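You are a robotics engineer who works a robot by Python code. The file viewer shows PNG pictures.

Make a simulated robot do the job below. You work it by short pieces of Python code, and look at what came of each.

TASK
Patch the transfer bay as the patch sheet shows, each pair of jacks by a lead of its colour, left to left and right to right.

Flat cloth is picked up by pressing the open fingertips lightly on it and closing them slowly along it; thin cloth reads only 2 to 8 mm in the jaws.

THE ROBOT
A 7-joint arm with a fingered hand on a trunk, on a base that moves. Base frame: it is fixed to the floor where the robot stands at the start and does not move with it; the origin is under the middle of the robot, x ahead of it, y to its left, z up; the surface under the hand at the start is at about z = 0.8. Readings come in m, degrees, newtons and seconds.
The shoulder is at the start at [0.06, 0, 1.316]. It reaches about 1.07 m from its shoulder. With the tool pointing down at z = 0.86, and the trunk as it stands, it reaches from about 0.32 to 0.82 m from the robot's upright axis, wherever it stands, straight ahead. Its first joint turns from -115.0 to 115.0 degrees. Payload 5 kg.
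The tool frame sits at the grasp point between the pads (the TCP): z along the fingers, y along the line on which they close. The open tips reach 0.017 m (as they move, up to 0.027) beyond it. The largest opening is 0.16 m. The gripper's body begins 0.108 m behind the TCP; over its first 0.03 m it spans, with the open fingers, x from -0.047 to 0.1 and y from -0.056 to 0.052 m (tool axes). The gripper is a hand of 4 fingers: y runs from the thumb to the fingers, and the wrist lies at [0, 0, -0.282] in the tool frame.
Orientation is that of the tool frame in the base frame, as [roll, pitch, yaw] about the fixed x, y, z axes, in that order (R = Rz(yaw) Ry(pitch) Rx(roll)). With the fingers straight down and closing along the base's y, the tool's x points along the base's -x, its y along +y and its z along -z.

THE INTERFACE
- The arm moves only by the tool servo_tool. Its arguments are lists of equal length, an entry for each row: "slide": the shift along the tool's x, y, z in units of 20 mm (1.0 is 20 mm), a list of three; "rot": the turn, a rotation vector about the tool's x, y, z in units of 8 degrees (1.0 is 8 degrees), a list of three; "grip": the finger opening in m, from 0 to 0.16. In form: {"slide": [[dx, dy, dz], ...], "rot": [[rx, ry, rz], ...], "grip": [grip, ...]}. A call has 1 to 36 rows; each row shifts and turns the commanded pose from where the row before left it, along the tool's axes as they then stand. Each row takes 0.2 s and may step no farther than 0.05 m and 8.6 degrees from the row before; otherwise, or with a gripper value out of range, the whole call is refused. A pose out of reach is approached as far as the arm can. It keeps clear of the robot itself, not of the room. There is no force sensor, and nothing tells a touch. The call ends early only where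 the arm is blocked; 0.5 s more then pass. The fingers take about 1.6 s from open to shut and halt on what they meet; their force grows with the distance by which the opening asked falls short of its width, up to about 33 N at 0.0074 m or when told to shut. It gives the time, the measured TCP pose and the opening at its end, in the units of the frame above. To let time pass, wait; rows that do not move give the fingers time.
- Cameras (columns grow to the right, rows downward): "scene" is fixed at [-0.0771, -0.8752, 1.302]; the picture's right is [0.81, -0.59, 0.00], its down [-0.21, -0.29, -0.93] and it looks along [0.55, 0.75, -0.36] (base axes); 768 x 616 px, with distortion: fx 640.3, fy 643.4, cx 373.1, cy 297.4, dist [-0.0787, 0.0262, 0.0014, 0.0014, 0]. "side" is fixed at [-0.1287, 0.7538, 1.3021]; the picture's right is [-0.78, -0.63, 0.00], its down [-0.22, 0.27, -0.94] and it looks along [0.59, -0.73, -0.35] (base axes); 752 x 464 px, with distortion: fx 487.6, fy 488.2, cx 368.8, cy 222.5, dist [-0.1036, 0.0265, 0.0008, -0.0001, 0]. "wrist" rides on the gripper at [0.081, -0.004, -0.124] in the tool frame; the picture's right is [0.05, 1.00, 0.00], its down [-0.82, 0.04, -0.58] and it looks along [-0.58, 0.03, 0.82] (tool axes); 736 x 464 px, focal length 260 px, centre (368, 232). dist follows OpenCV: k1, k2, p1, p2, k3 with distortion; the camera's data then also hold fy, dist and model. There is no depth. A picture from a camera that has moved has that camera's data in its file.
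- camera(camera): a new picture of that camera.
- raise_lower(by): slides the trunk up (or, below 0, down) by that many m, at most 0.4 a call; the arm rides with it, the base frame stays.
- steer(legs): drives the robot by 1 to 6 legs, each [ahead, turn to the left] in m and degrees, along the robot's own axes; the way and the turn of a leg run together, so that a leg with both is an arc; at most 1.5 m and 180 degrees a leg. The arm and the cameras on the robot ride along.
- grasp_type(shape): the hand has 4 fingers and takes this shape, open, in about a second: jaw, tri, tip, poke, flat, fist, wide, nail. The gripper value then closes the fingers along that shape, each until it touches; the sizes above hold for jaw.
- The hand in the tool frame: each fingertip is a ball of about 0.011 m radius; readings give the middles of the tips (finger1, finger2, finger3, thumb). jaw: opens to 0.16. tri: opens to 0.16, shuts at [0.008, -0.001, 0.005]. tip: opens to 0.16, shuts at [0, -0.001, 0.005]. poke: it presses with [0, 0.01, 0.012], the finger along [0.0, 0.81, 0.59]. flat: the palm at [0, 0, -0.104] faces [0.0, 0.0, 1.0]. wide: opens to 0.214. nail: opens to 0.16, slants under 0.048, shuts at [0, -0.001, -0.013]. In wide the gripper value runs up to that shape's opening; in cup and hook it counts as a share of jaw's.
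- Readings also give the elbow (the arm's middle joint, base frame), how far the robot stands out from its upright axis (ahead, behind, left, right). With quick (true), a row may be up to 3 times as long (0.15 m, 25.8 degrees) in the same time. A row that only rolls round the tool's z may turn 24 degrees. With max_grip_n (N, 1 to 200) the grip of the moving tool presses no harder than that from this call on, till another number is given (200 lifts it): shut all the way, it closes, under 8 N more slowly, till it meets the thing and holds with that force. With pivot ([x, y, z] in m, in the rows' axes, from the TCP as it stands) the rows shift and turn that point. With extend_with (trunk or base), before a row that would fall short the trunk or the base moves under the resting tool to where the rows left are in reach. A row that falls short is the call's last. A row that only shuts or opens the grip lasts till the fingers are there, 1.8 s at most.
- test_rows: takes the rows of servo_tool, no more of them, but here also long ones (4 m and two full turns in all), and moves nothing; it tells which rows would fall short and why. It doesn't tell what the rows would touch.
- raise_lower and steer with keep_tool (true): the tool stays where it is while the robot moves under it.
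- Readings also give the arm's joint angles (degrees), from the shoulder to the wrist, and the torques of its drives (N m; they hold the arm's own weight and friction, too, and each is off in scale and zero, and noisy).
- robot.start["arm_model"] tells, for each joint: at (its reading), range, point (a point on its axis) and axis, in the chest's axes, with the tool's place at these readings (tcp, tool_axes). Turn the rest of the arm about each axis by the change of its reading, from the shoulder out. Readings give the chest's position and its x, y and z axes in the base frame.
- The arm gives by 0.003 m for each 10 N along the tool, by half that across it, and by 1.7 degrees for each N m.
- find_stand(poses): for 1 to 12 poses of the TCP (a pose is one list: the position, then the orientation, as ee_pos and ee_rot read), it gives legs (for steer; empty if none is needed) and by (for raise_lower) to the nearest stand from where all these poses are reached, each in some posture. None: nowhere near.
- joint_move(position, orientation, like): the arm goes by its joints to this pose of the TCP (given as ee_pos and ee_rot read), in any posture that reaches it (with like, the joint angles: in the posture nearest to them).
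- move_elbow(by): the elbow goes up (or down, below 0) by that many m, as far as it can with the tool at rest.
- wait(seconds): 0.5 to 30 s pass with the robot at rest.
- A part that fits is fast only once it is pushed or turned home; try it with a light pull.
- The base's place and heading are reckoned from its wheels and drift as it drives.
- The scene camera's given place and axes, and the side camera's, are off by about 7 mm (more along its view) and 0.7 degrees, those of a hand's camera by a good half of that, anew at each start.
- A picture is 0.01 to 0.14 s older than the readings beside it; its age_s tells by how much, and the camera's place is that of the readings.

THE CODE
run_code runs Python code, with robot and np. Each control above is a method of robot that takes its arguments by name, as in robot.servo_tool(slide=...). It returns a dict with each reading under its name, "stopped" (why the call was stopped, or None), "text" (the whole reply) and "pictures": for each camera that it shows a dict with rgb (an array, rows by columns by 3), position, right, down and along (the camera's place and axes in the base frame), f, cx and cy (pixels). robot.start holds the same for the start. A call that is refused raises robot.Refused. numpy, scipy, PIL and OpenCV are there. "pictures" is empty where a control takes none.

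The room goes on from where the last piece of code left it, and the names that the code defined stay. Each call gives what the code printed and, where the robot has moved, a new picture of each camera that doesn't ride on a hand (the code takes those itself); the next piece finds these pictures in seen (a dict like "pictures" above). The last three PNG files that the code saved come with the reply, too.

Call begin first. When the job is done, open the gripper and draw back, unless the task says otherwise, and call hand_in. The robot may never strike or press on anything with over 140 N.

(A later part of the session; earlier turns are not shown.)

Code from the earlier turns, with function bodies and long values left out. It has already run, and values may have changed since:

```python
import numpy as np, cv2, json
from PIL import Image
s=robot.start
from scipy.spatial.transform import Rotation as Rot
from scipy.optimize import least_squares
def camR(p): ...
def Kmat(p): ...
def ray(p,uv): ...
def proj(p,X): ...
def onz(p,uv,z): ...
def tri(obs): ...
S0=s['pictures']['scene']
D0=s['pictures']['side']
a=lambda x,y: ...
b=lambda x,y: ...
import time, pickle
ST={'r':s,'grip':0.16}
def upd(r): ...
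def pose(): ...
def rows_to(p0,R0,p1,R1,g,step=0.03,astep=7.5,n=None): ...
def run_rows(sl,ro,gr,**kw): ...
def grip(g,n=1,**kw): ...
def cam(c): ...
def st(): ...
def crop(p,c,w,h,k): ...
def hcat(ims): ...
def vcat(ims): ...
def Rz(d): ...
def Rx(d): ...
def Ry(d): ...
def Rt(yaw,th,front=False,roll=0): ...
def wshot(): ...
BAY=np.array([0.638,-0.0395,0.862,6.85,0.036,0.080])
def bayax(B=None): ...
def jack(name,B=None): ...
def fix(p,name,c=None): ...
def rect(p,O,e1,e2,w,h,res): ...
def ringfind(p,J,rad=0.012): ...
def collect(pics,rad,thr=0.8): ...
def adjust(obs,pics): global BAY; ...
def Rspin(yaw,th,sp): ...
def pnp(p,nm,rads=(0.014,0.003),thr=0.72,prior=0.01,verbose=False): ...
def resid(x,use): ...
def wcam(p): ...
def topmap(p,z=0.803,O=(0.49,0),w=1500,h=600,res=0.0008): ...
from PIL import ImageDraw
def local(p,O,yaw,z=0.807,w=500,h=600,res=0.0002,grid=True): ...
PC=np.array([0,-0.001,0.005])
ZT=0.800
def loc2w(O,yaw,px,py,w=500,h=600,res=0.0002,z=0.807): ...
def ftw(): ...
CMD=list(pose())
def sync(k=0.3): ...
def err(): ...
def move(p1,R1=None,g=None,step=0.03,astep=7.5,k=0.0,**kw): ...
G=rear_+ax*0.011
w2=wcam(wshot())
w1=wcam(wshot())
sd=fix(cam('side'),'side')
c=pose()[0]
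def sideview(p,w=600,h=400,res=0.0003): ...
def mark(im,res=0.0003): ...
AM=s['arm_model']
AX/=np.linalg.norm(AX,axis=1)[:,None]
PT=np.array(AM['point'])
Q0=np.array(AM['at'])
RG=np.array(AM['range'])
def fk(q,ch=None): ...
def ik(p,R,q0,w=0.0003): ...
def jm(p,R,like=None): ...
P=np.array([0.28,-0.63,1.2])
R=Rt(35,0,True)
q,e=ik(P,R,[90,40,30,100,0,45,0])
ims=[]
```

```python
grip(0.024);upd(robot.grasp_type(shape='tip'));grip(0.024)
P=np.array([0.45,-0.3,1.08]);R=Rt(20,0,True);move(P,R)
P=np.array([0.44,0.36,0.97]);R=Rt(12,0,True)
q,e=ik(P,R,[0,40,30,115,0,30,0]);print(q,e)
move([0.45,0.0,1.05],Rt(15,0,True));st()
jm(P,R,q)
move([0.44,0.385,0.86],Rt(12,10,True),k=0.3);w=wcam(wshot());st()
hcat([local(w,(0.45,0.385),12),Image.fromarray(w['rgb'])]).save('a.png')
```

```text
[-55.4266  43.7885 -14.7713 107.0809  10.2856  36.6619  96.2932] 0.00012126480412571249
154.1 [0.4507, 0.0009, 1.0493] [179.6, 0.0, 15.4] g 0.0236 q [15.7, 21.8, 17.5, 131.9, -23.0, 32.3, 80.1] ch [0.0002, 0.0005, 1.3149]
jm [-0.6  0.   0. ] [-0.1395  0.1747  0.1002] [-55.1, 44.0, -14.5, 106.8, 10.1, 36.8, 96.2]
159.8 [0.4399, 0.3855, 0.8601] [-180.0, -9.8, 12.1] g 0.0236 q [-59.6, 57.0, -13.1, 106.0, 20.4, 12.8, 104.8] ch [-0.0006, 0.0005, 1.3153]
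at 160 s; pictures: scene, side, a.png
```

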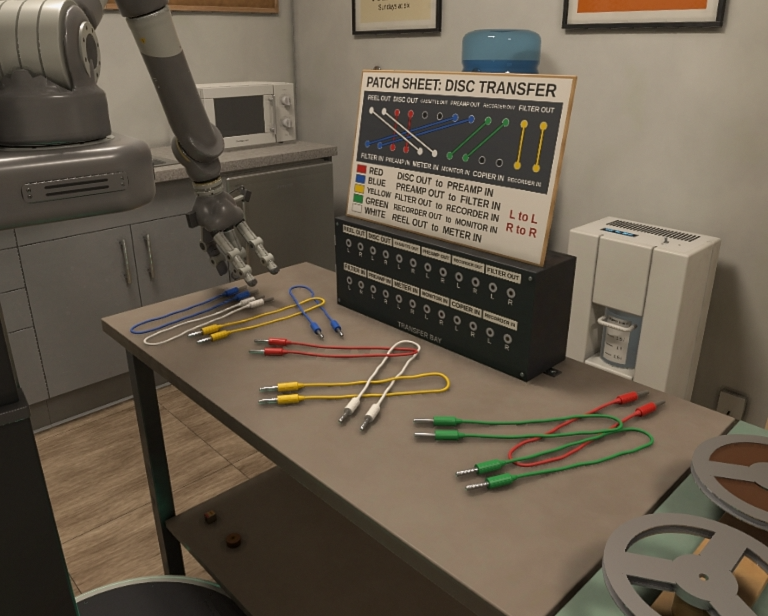

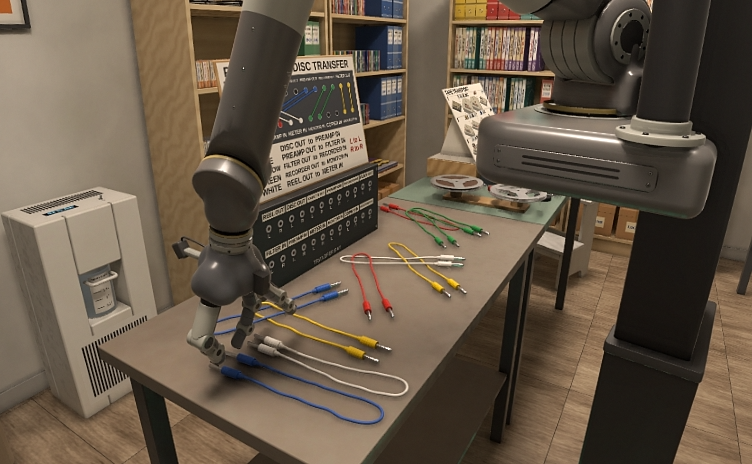

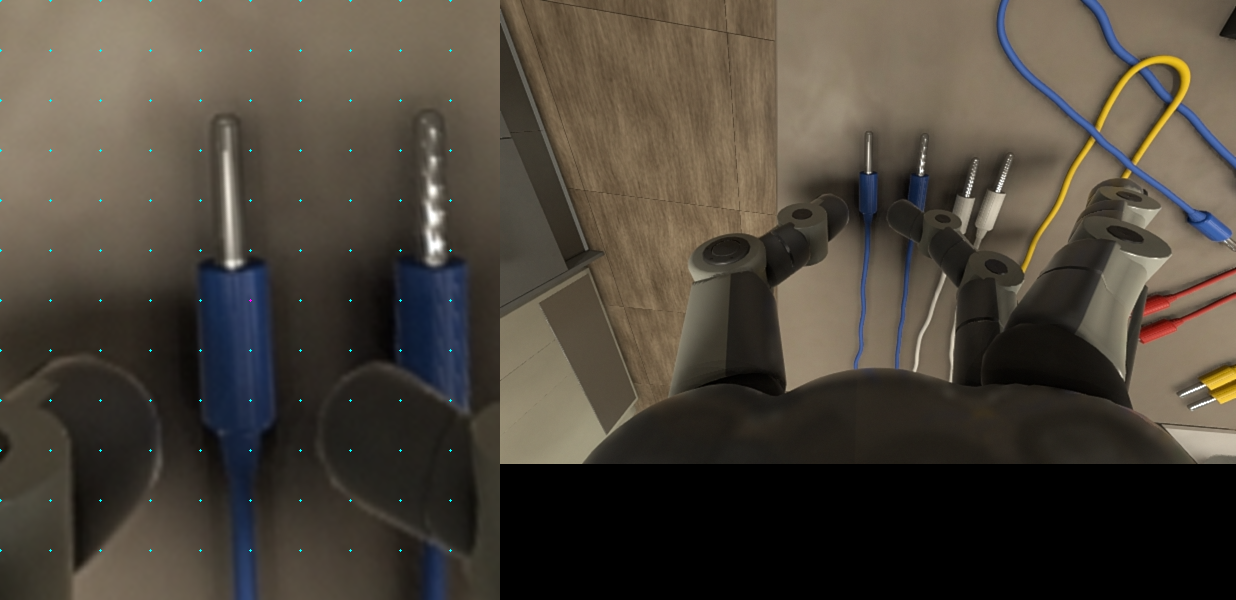

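```python
from scipy.ndimage import map_coordinates
from scipy.optimize import minimize
LB,LP,RB,RP=0.0325,0.0295,0.0068,0.0031
def feat(p,col):
    I=cv2.GaussianBlur(p['rgb'].astype(np.float32),(0,0),0.6)+6;r,g,b=I[...,0],I[...,1],I[...,2];S=r+g+b
    if col=='blue': f=np.clip(((b-r)/S+0.03)/0.25,0,1)
    elif col=='red': f=np.clip(((r-g)/S-0.08)/0.3,0,1)
    elif col=='green': f=np.clip(((g-r)/S+0.0)/0.22,0,1)
    elif col=='yellow': f=np.clip(((g-b)/S-0.08)/0.2,0,1)
    else: f=np.log(np.minimum(np.minimum(r,g),b*1.15))/0.7
    return f
def fproj(p,X):
    Xc=(X-p['position'])@camR(p).T;x=Xc[...,0]/Xc[...,2];y=Xc[...,1]/Xc[...,2]
    if 'dist' in p:
        k1,k2,p1,p2,k3=p['dist'];r2=x*x+y*y;f=1+k1*r2+k2*r2*r2
        x,y=x*f+2*p1*x*y+p2*(r2+2*x*x),y*f+p1*(r2+2*y*y)+2*p2*x*y
    return np.stack([x*p['f']+p['cx'],y*p.get('fy',p['f'])+p['cy']],-1)
def samp(f,uv): return map_coordinates(f,[uv[:,1],uv[:,0]],order=1,mode='nearest')
def unit(v): return v/np.linalg.norm(v)
def sil(p,F,a,part):
    # silhouette points and outward directions; F = centre of the body's front face, a = towards the tip
    v=unit(F-p['position']);sv=unit(np.cross(a,v));wv=np.cross(sv,a) # wv: away from the camera
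    P=[];N=[]
    if part=='body':
        for t in np.linspace(-LB+0.002,-0.002,12):
            for sg in(-1,1):P.append(F+a*t+sg*sv*RB);N.append(sg*sv)
        av=unit(a-v*(a@v));sg=1 if a@v>0 else -1
        for ph in(-55,-42,-30,30,42,55):
            c,s_=np.cos(np.radians(ph)),np.sin(np.radians(ph))
            P.append(F+RB*(s_*sv-sg*c*wv));N.append(av)
        for ph in(-58,-46,46,58):
            c,s_=np.cos(np.radians(ph)),np.sin(np.radians(ph))
            P.append(F-a*LB+RB*(s_*sv+sg*c*wv));N.append(-av)
        for t,rr_ in((0.003,0.0035),(0.006,0.003),(0.009,0.0024)):
            for sg in(-1,1):P.append(F-a*(LB+t)+sg*sv*rr_);N.append(sg*sv)
    else:
        for t in np.linspace(0.005,LP-RP,10):
            for sg in(-1,1):P.append(F+a*t+sg*sv*RP);N.append(sg*sv)
        av=unit(a-v*(a@v))
        for ph in(-60,-30,-10,10,30,60):
            d=np.cos(np.radians(ph))*av+np.sin(np.radians(ph))*sv;P.append(F+a*(LP-RP)+d*RP);N.append(d)
    return np.array(P),np.array(N)
def dirv(yaw,pit=0): return np.array([np.cos(np.radians(yaw))*np.cos(np.radians(pit)),np.sin(np.radians(yaw))*np.cos(np.radians(pit)),np.sin(np.radians(pit))])
def bscore(p,f,F,a,e):
    P,N=sil(p,F,a,'body');return np.clip(samp(f,fproj(p,P-N*e))-samp(f,fproj(p,P+N*e)),-0.5,1).mean()
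def fit_table(p,col,C,yaw,rad=0.012,dy=25,z=0.8068):
    # C: guess of the body's middle
    f=feat(p,col);best=[]
    for yw in np.arange(yaw-dy,yaw+dy+1,6):
        a=dirv(yw);F=np.array([C[0],C[1],z])+a*LB/2;P,N=sil(p,F,a,'body')
        g=np.arange(-rad,rad+1e-6,0.002);D=np.stack(np.meshgrid(g,g,[0]),-1).reshape(-1,1,3)
        sc=np.clip(samp(f,fproj(p,P-N*0.002+D).reshape(-1,2))-samp(f,fproj(p,P+N*0.002+D).reshape(-1,2)),-.5,1).reshape(len(D),-1).mean(1)
        i=sc.argmax();best.append((sc[i],C[0]+D[i,0,0],C[1]+D[i,0,1],yw))
    x=np.array(max(best)[1:])*[1000,1000,0.3]
    for e in(0.0015,0.0008):
        o=minimize(lambda x:-bscore(p,f,np.array([x[0]/1000,x[1]/1000,z])+dirv(x[2]/0.3)*LB/2,dirv(x[2]/0.3),e),x,method='Nelder-Mead',options=dict(initial_simplex=np.vstack([x,x+np.eye(3)]),xatol=0.03,fatol=1e-4));x=o.x
    return np.array([x[0]/1000,x[1]/1000,z]),x[2]/0.3,-o.fun
def overlay(p,F,a,size=0.1,out=450,extra=(),cen=None):
    cen=F if cen is None else cen
    w=max(16,int(size*p['f']/((cen-p['position'])@p['along'])));c=np.round(fproj(p,cen[None])[0]);k=out/w
    x0=int(c[0]-w//2);y0=int(c[1]-w//2)
    im=Image.fromarray(p['rgb']).crop((x0,y0,x0+w,y0+w)).resize((out,out),Image.BICUBIC);d=ImageDraw.Draw(im)
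    def dots(P,colr):
        for u_ in (fproj(p,np.atleast_2d(P))-[x0,y0]+0.5)*k: d.ellipse((u_[0]-1,u_[1]-1,u_[0]+1,u_[1]+1),fill=colr)
    if a is not None:
        dots(sil(p,F,a,'body')[0],(255,0,255));dots(sil(p,F,a,'pin')[0],(0,255,255))
    for P in extra:dots(P,(0,255,0))
    return im
C,yw,sc=fit_table(w,'blue',(0.44,0.385),12);print(C,yw,sc)
im0=overlay(w,C+dirv(yw)*LB/2,dirv(yw))
R=Rt(yw,0,True);a=dirv(yw);G=C+a*0.002;G[2]=ZT+0.0165
move(G-R@PC+[0,0,0.015]-R[:,1]*0.002,R,g=0.02);move(G-R@PC-R[:,1]*0.002,step=0.008);print(*err())
G2=G-R[:,1]*0.036+a*0.01
move(G2-R@PC,step=0.006);print(*err());w1=wcam(wshot())
move(G2-R@PC+R[:,1]*0.003);move(G2-R@PC+[0,0,0.05],step=0.015);w=wcam(wshot())
C,yw,sc=fit_table(w,'blue',G2,yw,0.02);print(C,yw,sc)
hcat([im0,overlay(w1,G2,None,0.15),overlay(w,C+dirv(yw)*LB/2,dirv(yw),0.15)]).save('a.png')
```

```text
[0.4398 0.3854 0.8068] 14.749624901841152 0.6379408836364746
[-0.1739  0.0342  0.4   ] [ 0.2188 -0.0459 -0.0495]
[-0.7881  0.6086 -0.4   ] [ 0.2189 -0.0457  0.0505]
[0.4353 0.4117 0.8068] 27.885845143885593 0.5625289082527161
at 165 s; pictures: scene, side, a.png
```

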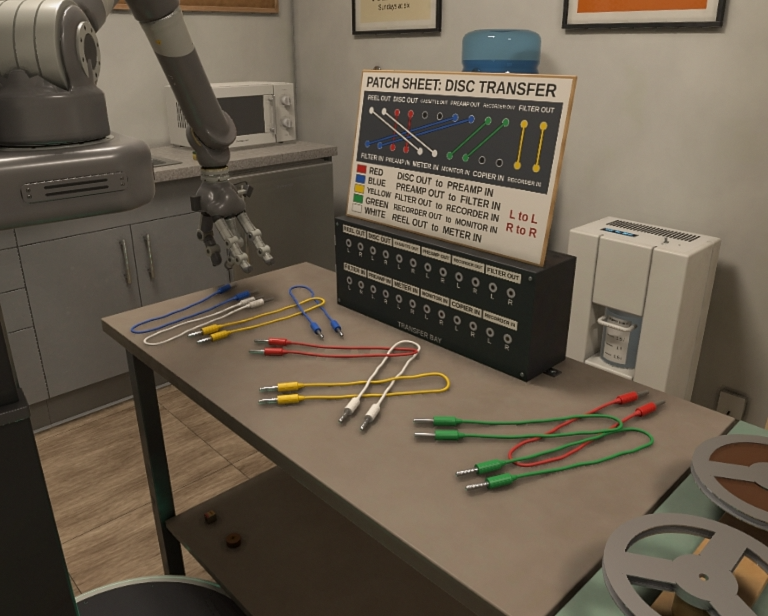

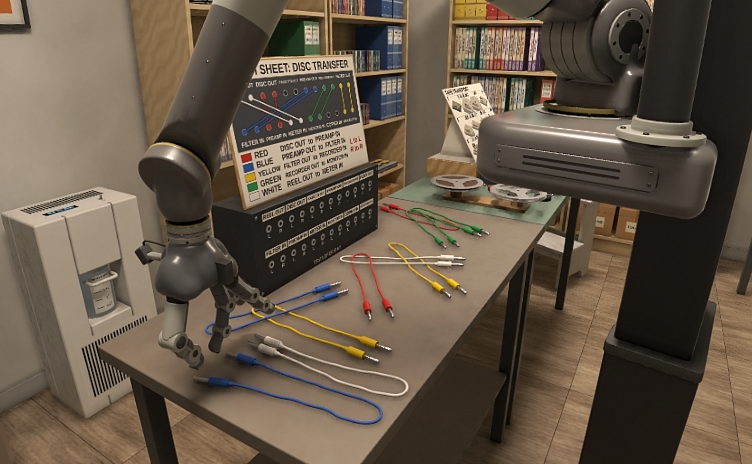

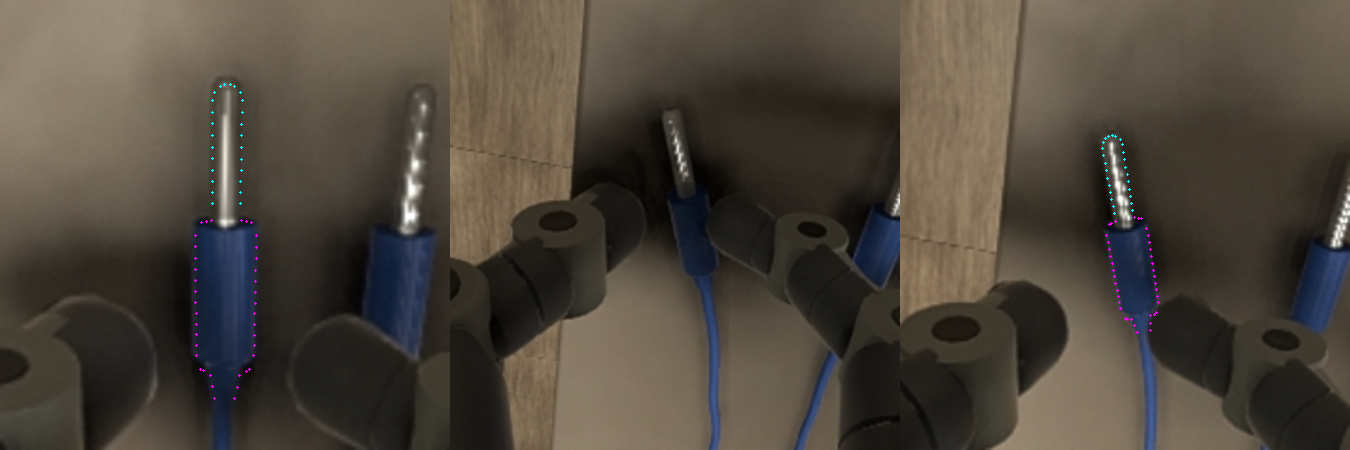

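```python
move([0.435,0.41,0.88],Rt(80,0,True));move([0.435,0.41,0.88],Rt(150,0,True));move([0.43,0.41,0.86],Rt(yw,0),k=0.3);st()
upd(robot.grasp_type(shape='nail'));grip(0.024);print(ST['r']['fingertips'])
PN=np.array([0,-0.0015,0.0])
R=Rt(yw,8,False,0.5);a=dirv(yw);G=C-a*0.007;G[2]=ZT+0.03
move(G-R@PN,R,k=0.3);w=wcam(wshot());C,yw,sc=fit_table(w,'blue',C,yw,0.006,10);print(C,yw,sc)
im0=overlay(w,C+dirv(yw)*LB/2,dirv(yw),0.12)
R=Rt(yw,8,False,0.5);a=dirv(yw);G=C-a*0.007
for dz in [0.012,0.006,0.003,0.002,0.001,0.0,-0.001]:
    G[2]=ZT+dz;move(G-R@PN,R);print(dz,*err(),ftw()[:,2],ST['r']['joint torques'],ST['r']['grip_width'])
w1=wcam(wshot())
grip(0.0,max_grip_n=5);print(*err(),ST['r']['fingertips'],ftw()[:,2],ST['r']['grip_width'])
w2=wcam(wshot())
for dz in(0.007,0.015,0.03):
    G[2]=ZT+dz;move(G-R@PN,R,step=0.008);print(dz,*err(),ST['r']['fingertips'],ST['r']['grip_width'])
w3=wcam(wshot());sd=fix(cam('side'),'side')
hcat([im0,overlay(w2,w2['tp'],None,0.1),overlay(w3,w3['tp'],None,0.1),overlay(sd,w3['tp'],None,0.2)]).save('a.png')
```

```text
171.9 [0.4312, 0.4091, 0.8589] [-179.7, -0.2, -152.3] g 0.0192 q [-29.7, 62.3, 23.4, 96.2, -52.6, 36.2, -46.9] ch [-0.0002, 0.0004, 1.3157]
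[[0.0304, 0.1247, -0.0155], [0.0001, 0.022, -0.0118], [-0.0295, 0.1245, -0.0137], [0.0001, -0.0248, -0.0136]]
[0.4347 0.4115 0.8068] 27.806133362837322 0.589004635810852
0.012 [-1.4219  0.4737 -0.0131] [ 0.1765 -0.1335 -0.0225] [0.8243 0.8239 0.8303 0.8252] [1.01, -26.77, 2.33, -3.95, 0.09, 0.12, 0.0] 0.0241
0.006 [ 0.6781 -0.3263  0.2869] [ 0.1765 -0.1335 -0.0225] [0.8186 0.8182 0.8246 0.8195] [0.98, -27.59, 1.67, -3.25, 0.12, 0.08, 0.09] 0.0241
0.003 [-0.8219 -0.2263 -0.7131] [ 0.1765 -0.1335 -0.0225] [0.8146 0.8142 0.8206 0.8155] [0.17, -27.68, 2.13, -3.56, 0.07, -0.03, 0.02] 0.0241
0.002 [-0.6219  0.1737  0.1869] [ 0.1765 -0.1335 -0.0225] [0.8145 0.8141 0.8205 0.8154] [0.63, -27.34, 2.39, -3.76, 0.13, 0.15, -0.04] 0.0241
0.001 [-0.3219  0.8737  0.3869] [ 0.1765 -0.1335 -0.0225] [0.8137 0.8133 0.8197 0.8146] [0.21, -27.52, 1.92, -3.46, 0.09, -0.08, 0.08] 0.0241
0.0 [1.0781 0.7737 0.2869] [ 0.1765 -0.1335 -0.0225] [0.8126 0.8122 0.8186 0.8135] [0.9, -27.24, 2.26, -3.34, 0.14, 0.03, 0.08] 0.0241
-0.001 [-0.2219  0.8737 -0.1131] [ 0.1765 -0.1335 -0.0225] [0.8112 0.8108 0.8172 0.8121] [0.64, -26.61, 2.45, -2.53, 0.09, 0.11, 0.03] 0.0244
[-0.3219  1.0737 -0.2131] [ 0.1765 -0.1335 -0.0225] [[0.0294, 0.1134, -0.0054], [0.0003, 0.0127, -0.0123], [-0.0301, 0.1112, -0.004], [-0.0008, -0.0182, -0.014]] [0.8011 0.8111 0.8082 0.8126] 0.0084
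0.007 [ 0.6781 -0.7263  0.6869] [ 0.1765 -0.1335 -0.0225] [[0.0296, 0.1014, 0.0016], [0.0003, 0.0127, -0.0123], [-0.0295, 0.1008, 0.0013], [-0.0008, -0.0182, -0.014]] 0.0075
0.015 [-0.6219  0.1737  0.9869] [ 0.1765 -0.1335 -0.0225] [[0.03, 0.0999, 0.0024], [0.0003, 0.0127, -0.0123], [-0.0297, 0.0998, 0.0009], [-0.0008, -0.0182, -0.014]] 0.0075
0.03 [-0.9219 -0.2263  0.6869] [ 0.1765 -0.1335 -0.0225] [[0.0304, 0.1027, 0.0009], [0.0001, 0.008, -0.0143], [-0.0302, 0.1011, 0.0007], [-0.0003, -0.0135, -0.0147]] 0.0033
at 184 s; pictures: scene, side, a.png
```

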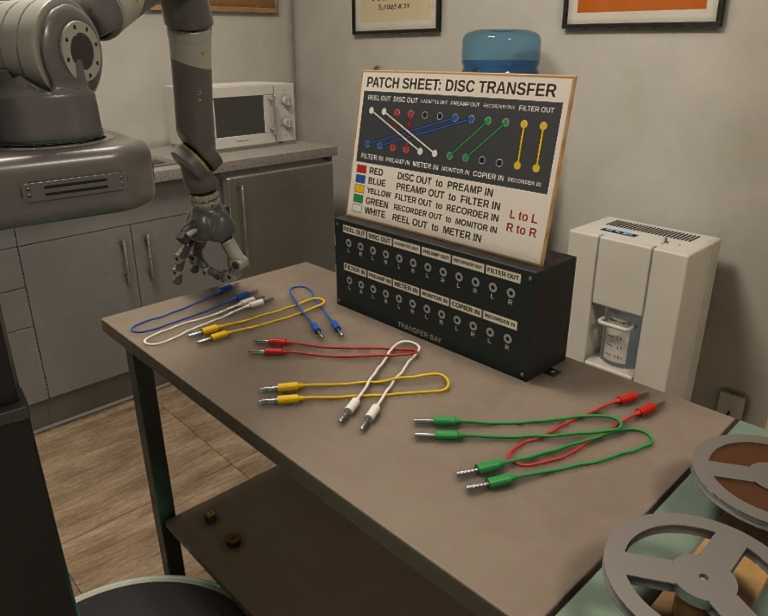

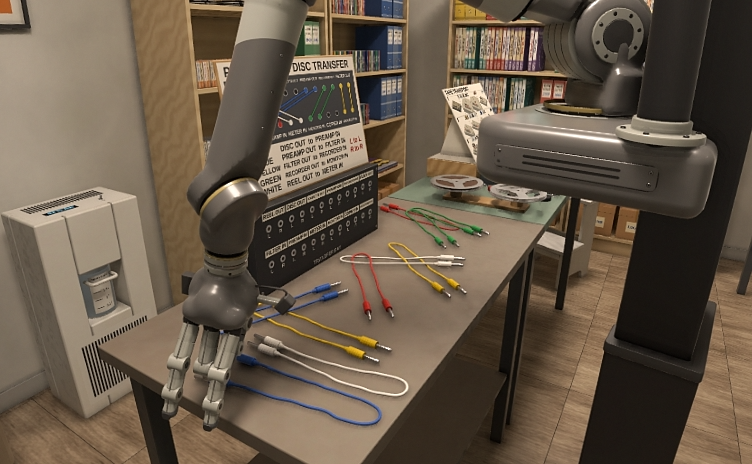

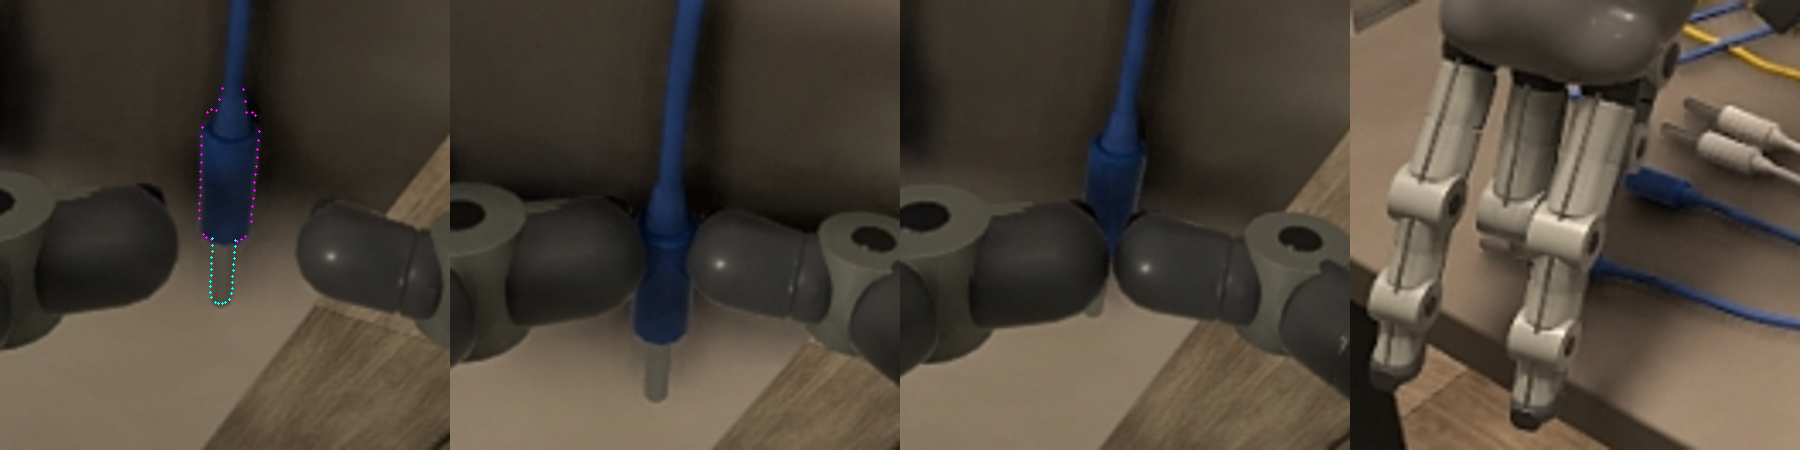

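```python
grip(0.024);G[2]=ZT+0.035;move(G-R@PN,Rt(yw,0),k=0.3)
w=wcam(wshot());C,yw,sc=fit_table(w,'blue',C,yw,0.012,20);print(C,yw,sc)
im0=overlay(w,C+dirv(yw)*LB/2,dirv(yw),0.12)
R=Rt(yw,0);a=dirv(yw);G=C+a*0.002
for dz in [0.012,0.002,0.0,-0.001,-0.002,-0.003,-0.004]:
    G[2]=ZT+dz;move(G-R@PN,R);print(dz,*err(),ftw()[:,2],ST['r']['joint torques'],ST['r']['grip_width'])
grip(0.0,max_grip_n=5);print(*err(),ST['r']['fingertips'],ftw()[:,2],ST['r']['grip_width'])
w2=wcam(wshot())
G[2]=ZT+0.012;move(G-R@PN,R,step=0.008);print(ST['r']['time'],*err(),ST['r']['fingertips'],ST['r']['grip_width'])
w3=wcam(wshot())
for i in range(3):
    upd(robot.wait(seconds=1));print(ST['r']['time'],ST['r']['fingertips'],ST['r']['grip_width'])
w4=wcam(wshot())
hcat([im0,overlay(w2,w2['tp'],None,0.1),overlay(w3,w3['tp'],None,0.1),overlay(w4,w3['tp'],None,0.1)]).save('a.png')
```

```text
[0.4371 0.4107 0.8068] 23.085659568853057 0.5976746678352356
0.012 [ 0.0562 -0.3809  0.7   ] [-0.0391  0.092  -0.0857] [0.8281 0.8236 0.8275 0.8269] [0.67, -28.2, 4.99, -3.8, 0.04, 0.08, 0.14] 0.0243
0.002 [-0.4438 -0.2809  0.9   ] [ 0.092   0.0391 -0.0857] [0.8184 0.8138 0.818  0.8171] [0.64, -28.24, 4.84, -4.02, 0.08, 0.07, 0.12] 0.0243
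0.0 [-0.6438  1.1191  0.3   ] [0.     0.     0.0143] [0.8156 0.8112 0.8152 0.8145] [0.47, -28.18, 5.24, -4.0, 0.11, 0.12, 0.07] 0.0243
-0.001 [-0.0438 -0.3809 -0.5   ] [0.     0.     0.0143] [0.8138 0.8094 0.8134 0.8127] [0.14, -28.54, 4.93, -4.04, 0.13, 0.09, 0.06] 0.0243
-0.002 [1.9562 0.0191 0.3   ] [0.     0.     0.0143] [0.8136 0.8092 0.8132 0.8125] [1.6, -28.11, 5.32, -4.25, 0.19, 0.21, 0.06] 0.0243
-0.003 [ 0.5562 -1.8809  2.4   ] [ 0.      0.     -0.0857] [0.8147 0.8103 0.8143 0.8136] [0.32, -28.2, 4.88, -3.35, 0.16, 0.09, 0.03] 0.0246
-0.004 [ 0.6562 -1.7809  3.1   ] [-0.0529 -0.1312 -0.0857] [0.8141 0.81   0.8138 0.8133] [0.52, -26.5, 4.79, -3.53, 0.12, -0.1, 0.06] 0.0249
[ 0.8562 -1.5809  3.3   ] [ 0.0391 -0.092  -0.0857] [[0.0299, 0.1253, -0.0153], [0.0003, 0.0168, -0.0123], [-0.0303, 0.1252, -0.0149], [-0.0006, -0.02, -0.0139]] [0.8145 0.8116 0.8143 0.8132] 0.0144
191.7 [ 0.6562 -0.0809 -0.8   ] [-0.     -0.      0.1143] [[0.03, 0.1047, -0.0013], [-0.0004, 0.0139, -0.0122], [-0.0298, 0.1064, -0.0006], [0.0003, -0.0184, -0.0144]] 0.008
192.7 [[0.0297, 0.1013, 0.002], [-0.0004, 0.0139, -0.0122], [-0.0302, 0.1049, 0.0007], [0.0003, -0.0184, -0.0144]] 0.008
193.7 [[0.0297, 0.1013, 0.002], [-0.0004, 0.0139, -0.0122], [-0.0302, 0.1049, 0.0007], [0.0003, -0.0184, -0.0144]] 0.008
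194.7 [[0.0297, 0.1013, 0.002], [-0.0004, 0.0139, -0.0122], [-0.0302, 0.1049, 0.0007], [0.0003, -0.0184, -0.0144]] 0.008
at 195 s; pictures: scene, side, a.png
```

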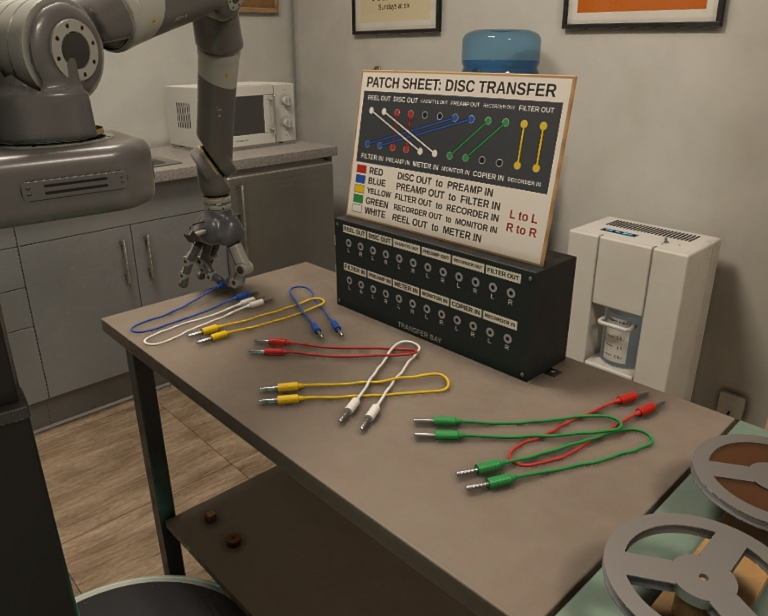

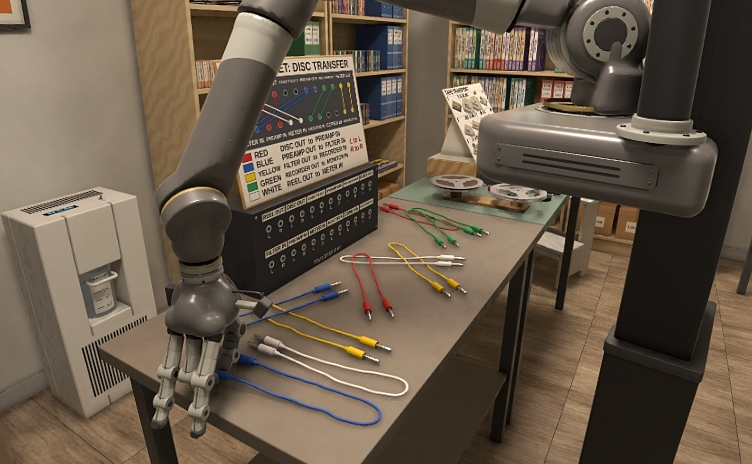

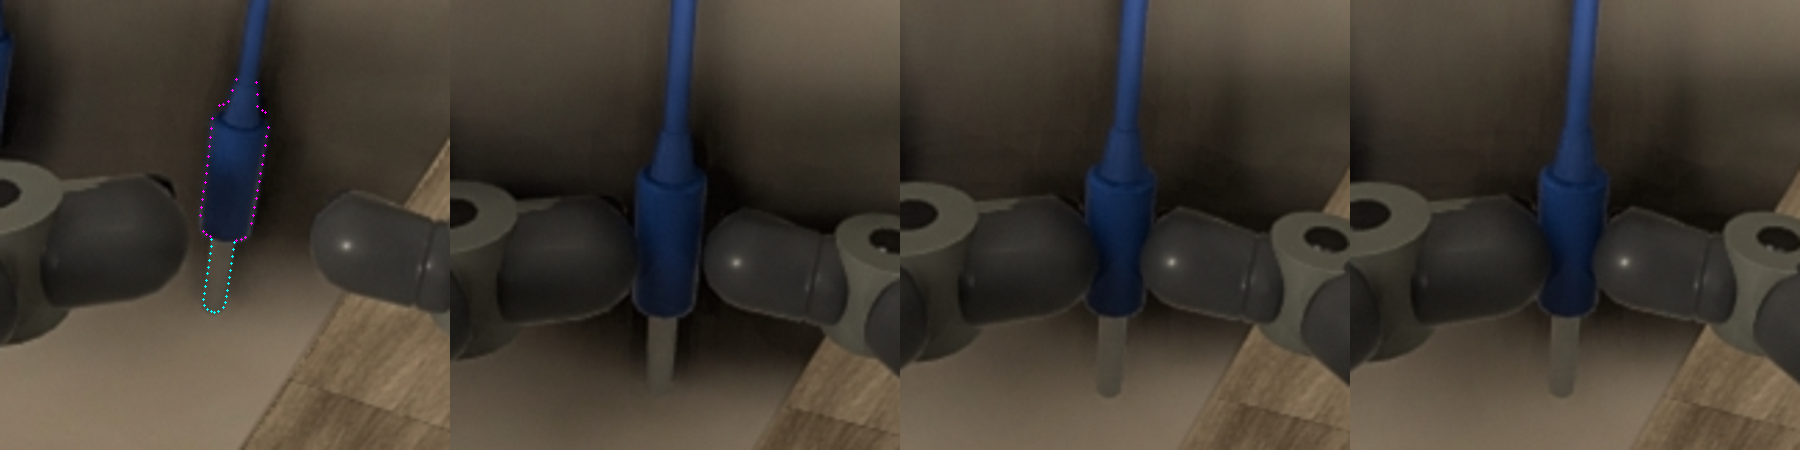

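```python
def ft(): 
    f=np.array(ST['r']['fingertips'])*1000;print('t',ST['r']['time'],'w',ST['r']['grip_width'],f[1],f[3],'idle',f[0],f[2])
for dz in(0.03,0.06):
    G[2]=ZT+dz;move(G-R@PN,R,step=0.008);ft()
move([0.46,0.33,0.88],Rt(7,0),step=0.015,astep=4);ft()
def shots():
    return wcam(wshot()),fix(cam('scene'),'scene'),fix(cam('side'),'side')
w,sc_,sd=shots()
hcat([overlay(w,w['tp'],None,0.12),overlay(sc_,w['tp'],None,0.16),overlay(sd,w['tp'],None,0.16)]).save('a.png')
```

```text
t 195.9 w 0.008 [ -0.4  13.9 -12.2] [  0.3 -18.4 -14.4] idle [ 29.7 101.3   2. ] [-30.2 104.9   0.7]
t 197.3 w 0.008 [ -0.4  13.9 -12.2] [  0.3 -18.4 -14.4] idle [ 29.7 101.3   2. ] [-30.2 104.9   0.7]
t 199.1 w 0.008 [ -0.4  13.9 -12.2] [  0.3 -18.4 -14.4] idle [ 29.7 101.3   2. ] [-30.2 104.9   0.7]
at 200 s; pictures: scene, side, a.png
```

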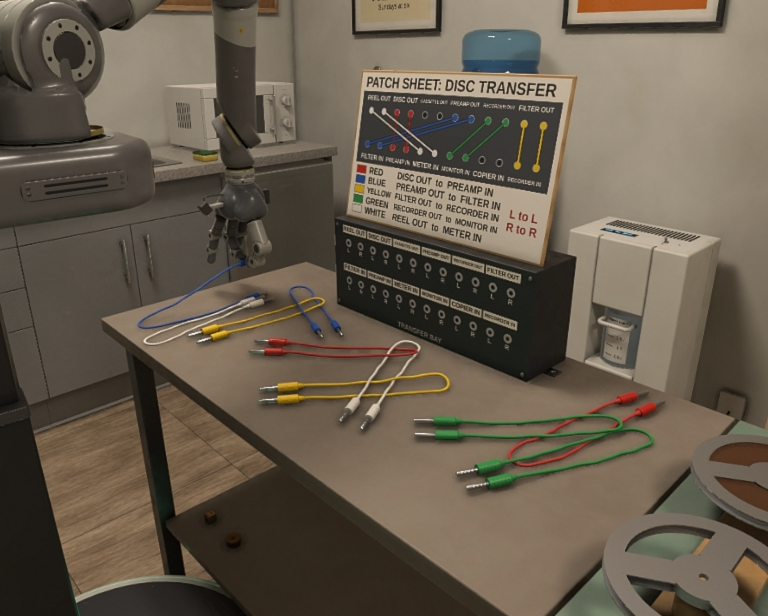

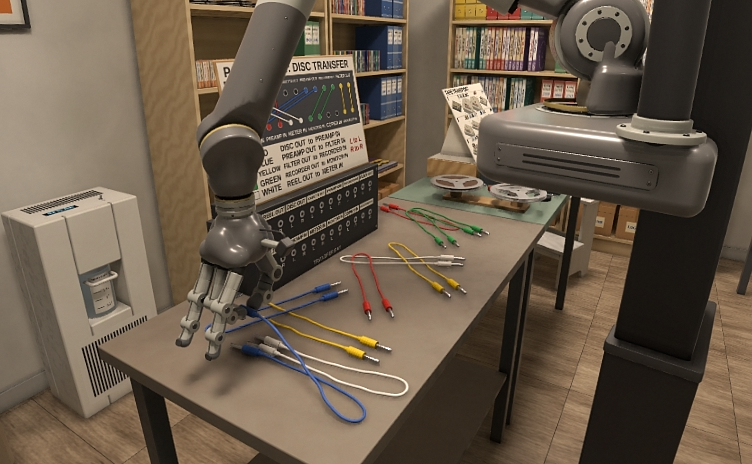

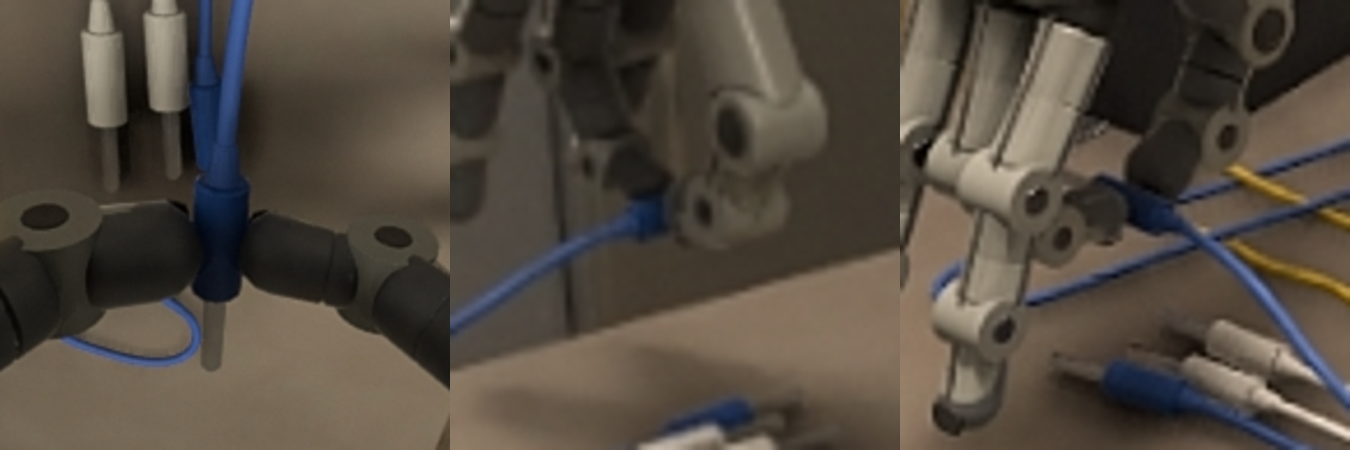

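```python
move([0.48,0.41,0.86],Rt(10,0),step=0.015,astep=4);move([0.48,0.41,0.818],step=0.01);ft()
ims=[]
def wv(size=0.1,out=360):
    w=wcam(wshot());return overlay(w,w['tp'],None,size,out)
ims.append(wv())
grip(0.004,max_grip_n=5);upd(robot.wait(seconds=1.5));ft();ims.append(wv())
grip(0.004,max_grip_n=10);upd(robot.wait(seconds=2));ft();ims.append(wv())
grip(0.004,max_grip_n=18);upd(robot.wait(seconds=2));ft();ims.append(wv())
upd(robot.wait(seconds=4));ft();ims.append(wv())
hcat(ims).save('a.png')
```

```text
t 202.8 w 0.008 [ -0.4  13.9 -12.2] [  0.3 -18.4 -14.4] idle [ 29.7 101.3   2. ] [-30.2 104.9   0.7]
t 204.6 w 0.008 [ -0.4  13.9 -12.2] [  0.3 -18.4 -14.4] idle [ 29.7 101.3   2. ] [-30.2 104.9   0.7]
t 207.3 w 0.0071 [ -0.3  13.1 -11.8] [ -0.1 -17.1 -14. ] idle [29.2 93.6  4.2] [-30.3  96.3   4.3]
t 209.8 w 0.0059 [  0.1  13.  -10. ] [ -0.1 -17.1 -14. ] idle [29.2 93.6  4.2] [-29.8  95.3   4.8]
t 213.8 w 0.006 [ -0.4  12.9 -11.9] [ -0.1 -17.1 -14. ] idle [29.2 93.6  4.2] [-29.8  95.3   4.8]
at 214 s; pictures: scene, side, a.png
```

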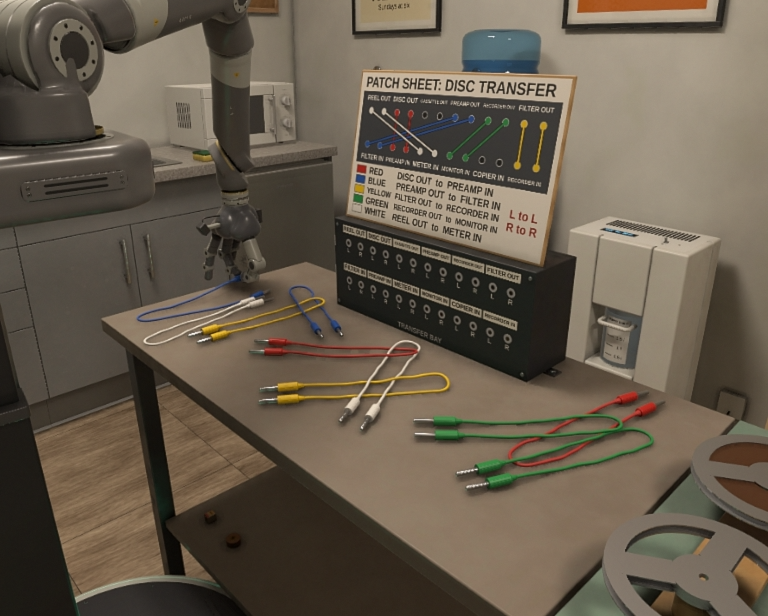

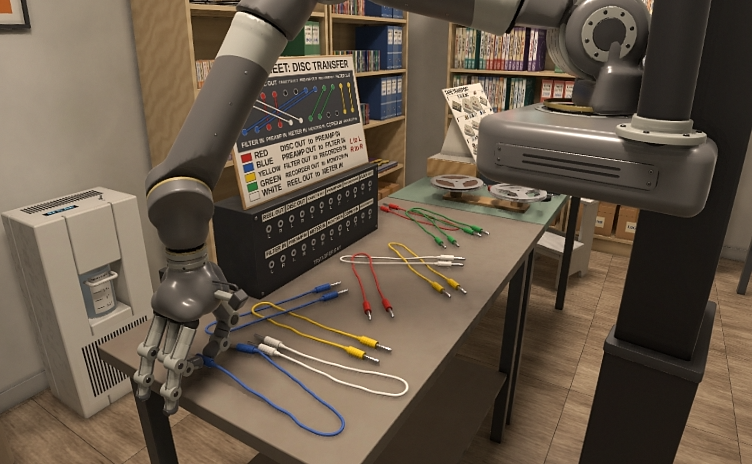

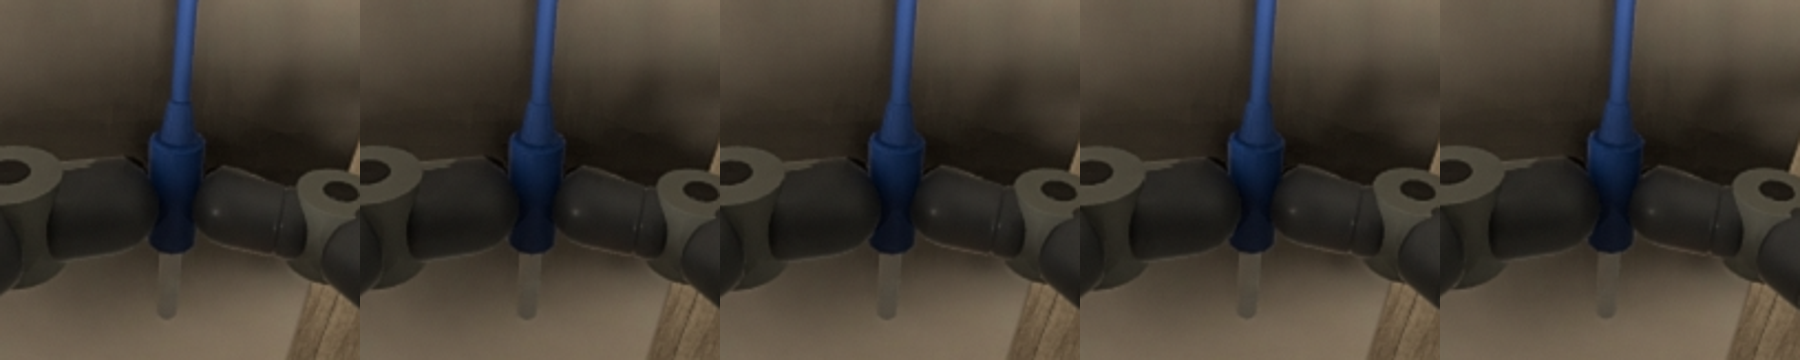

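```python
def occl(p,P,wp):
    # points hidden by the two pinching fingers (balls and last links) of the hand as in picture wp
    ftp=wp['ft'];o=p['position'];vis=np.ones(len(P),bool)
    nail=ftp[1,2]<-0.004
    for i,r_,sg in((1,0.0108,1),(3,0.0135,-1)):
        d=np.array([0,sg*0.96,-0.25]) if nail else np.array([0,sg*0.7,-0.7])
        for t in(0,0.008,0.016,0.024):
            c=wp['tp']+wp['tR']@(ftp[i]+d*t);v=P-o;L=np.linalg.norm(v,axis=1);v=v/L[:,None];tt=v@(c-o)
            vis&=~((np.linalg.norm(np.cross(v,c-o),axis=1)<r_+0.0005)&(tt<L+0.004))
    return vis
def logI(p): return np.log(cv2.GaussianBlur(p['rgb'].astype(np.float32),(0,0),0.5)+8)
def pscore(p,L,P,N,e):
    a=np.stack([samp(L[...,c],fproj(p,P-N*e))-samp(L[...,c],fproj(p,P+N*e)) for c in range(3)],1)
    m=np.linalg.norm(a,axis=1)/0.5;return m/(1+m)*1.5
def inhand(x,front=False):
    # x: mm from pinch to face, y, z of axis at x=0 (mm), theta, yaw (deg)
    th,ps=np.radians(x[3]),np.radians(x[4]);a=np.array([(1 if front else -1)*np.cos(th)*np.cos(ps),np.sin(ps),np.sin(th)*np.cos(ps)])
    return np.array([0,x[1],x[2]])/1000+a*x[0]/1000,a
def fit_hand(w,col,x0,sig=(8,2,1.0,10,6),others=(),front=False,search=True):
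    x0=np.array(x0,float);sig=np.array(sig,float);views=[(p,feat(p,col),logI(p),wt) for p,wt in [(w,1.0)]+[(o,0.5) for o in others]]
    def world(x):
        F,a=inhand(x,front);return w['tp']+w['tR']@F,w['tR']@a
    def cost(x,e,vis):
        F,a=world(x);s=0
        for (p,f,L,wt),(vb,vp) in zip(views,vis):
            ee=max(e,0.7*np.linalg.norm(F-p['position'])/p['f'])
            P,N=sil(p,F,a,'body');b=np.clip(samp(f,fproj(p,P-N*ee))-samp(f,fproj(p,P+N*ee)),-.5,1)
            wb=np.ones(len(b));wb[24:34]=2
            P,N=sil(p,F,a,'pin');q=pscore(p,L,P,N,ee);wq=np.ones(len(q));wq[20:]=2
            s+=wt*((b*wb)[vb].sum()+(q*wq)[vp].sum())
        return -s+0.5*(((x-x0)/sig)**2).sum()
    def visi(x):
        F,a=world(x);return [(occl(p,sil(p,F,a,'body')[0],w),occl(p,sil(p,F,a,'pin')[0],w)) for p,_,_,_ in views]
    st_=[x0]
    if search:
        cand=[x0+np.array([d*sig[0],0,0,t*sig[3],y*sig[4]]) for d in(-1,-.5,0,.5,1) for t in(-1,-.5,0,.5,1) for y in(-1,-.5,0,.5,1)]
        cs=[cost(c,0.002,visi(c)) for c in cand];st_=[cand[i] for i in np.argsort(cs)[:3]]
    res_=[]
    for x in st_:
        for e in(0.0015,0.0007):
            vis=visi(x);o=minimize(cost,x,args=(e,vis),method='Nelder-Mead',options=dict(initial_simplex=np.vstack([x,x+np.diag([1,.7,.7,2,2])]),xatol=0.03,fatol=0.005,maxfev=350));x=o.x
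        res_.append((o.fun,list(x)))
    fun,x=min(res_);x=np.array(x);return x,-fun,world(x)
move([0.49,0.36,0.89],step=0.015);w,sc_,sd=shots()
t0=time.time();x,sco,(F,a)=fit_hand(w,'blue',[14,-2,-6,0,0]);print(x,sco,time.time()-t0)
x2,sco,(F2,a2)=fit_hand(w,'blue',x,sig=(8,2,3,10,6),others=(sc_,sd),search=False);print(x2,sco)
vcat([hcat([overlay(p,F,a,0.1,500) for p in(w,sc_,sd)]),hcat([overlay(p,F2,a2,0.1,500) for p in(w,sc_,sd)])]).save('a.png')
S0f,D0f=fix(S0,'scene'),fix(D0,'side');n,l,u=bayax()
a_=lambda x,y:(320+x/4-.375,60+y/4-.375); b_=lambda x,y:(200+x/5-.4,45+y/5-.4)
for nm,u1,u2 in [('sheetBL',a_(104,618),b_(222,826)),('sheetBR',a_(886,826),b_(842,590)),('sheetTR',a_(1024,70),b_(762,54)),('topR',a_(860,852),b_(888,597)),('topL',a_(60,635),b_(266,838)),('botL',a_(70,975),b_(305,1268))]:
    X,e=tri([(S0f,u1),(D0f,u2)]);print(nm,(X-BAY[:3])@np.array([n,l,u]).T,e[0])
```

```text
[16.8928 -1.8032 -6.045  -1.5315 -0.1571] 39.06820002685389 2.8598103523254395
[15.9663 -1.8389 -7.6567 -0.7281 -0.1514] 56.40349277337591
sheetBL [0.0265 0.2351 0.1268] 0.0005309065457011227
sheetBR [ 0.0264 -0.2331  0.1261] 0.0006027007892103355
sheetTR [ 0.0755 -0.2344  0.4072] 0.0004869151735619709
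topR [ 0.0004 -0.2389  0.1237] 8.832302572092152e-06
topL [-0.0004  0.2372  0.1247] 0.001969220758611296
botL [-0.0004  0.2377 -0.0627] 0.0004185384254362138
at 215 s; pictures: scene, side, a.png
```

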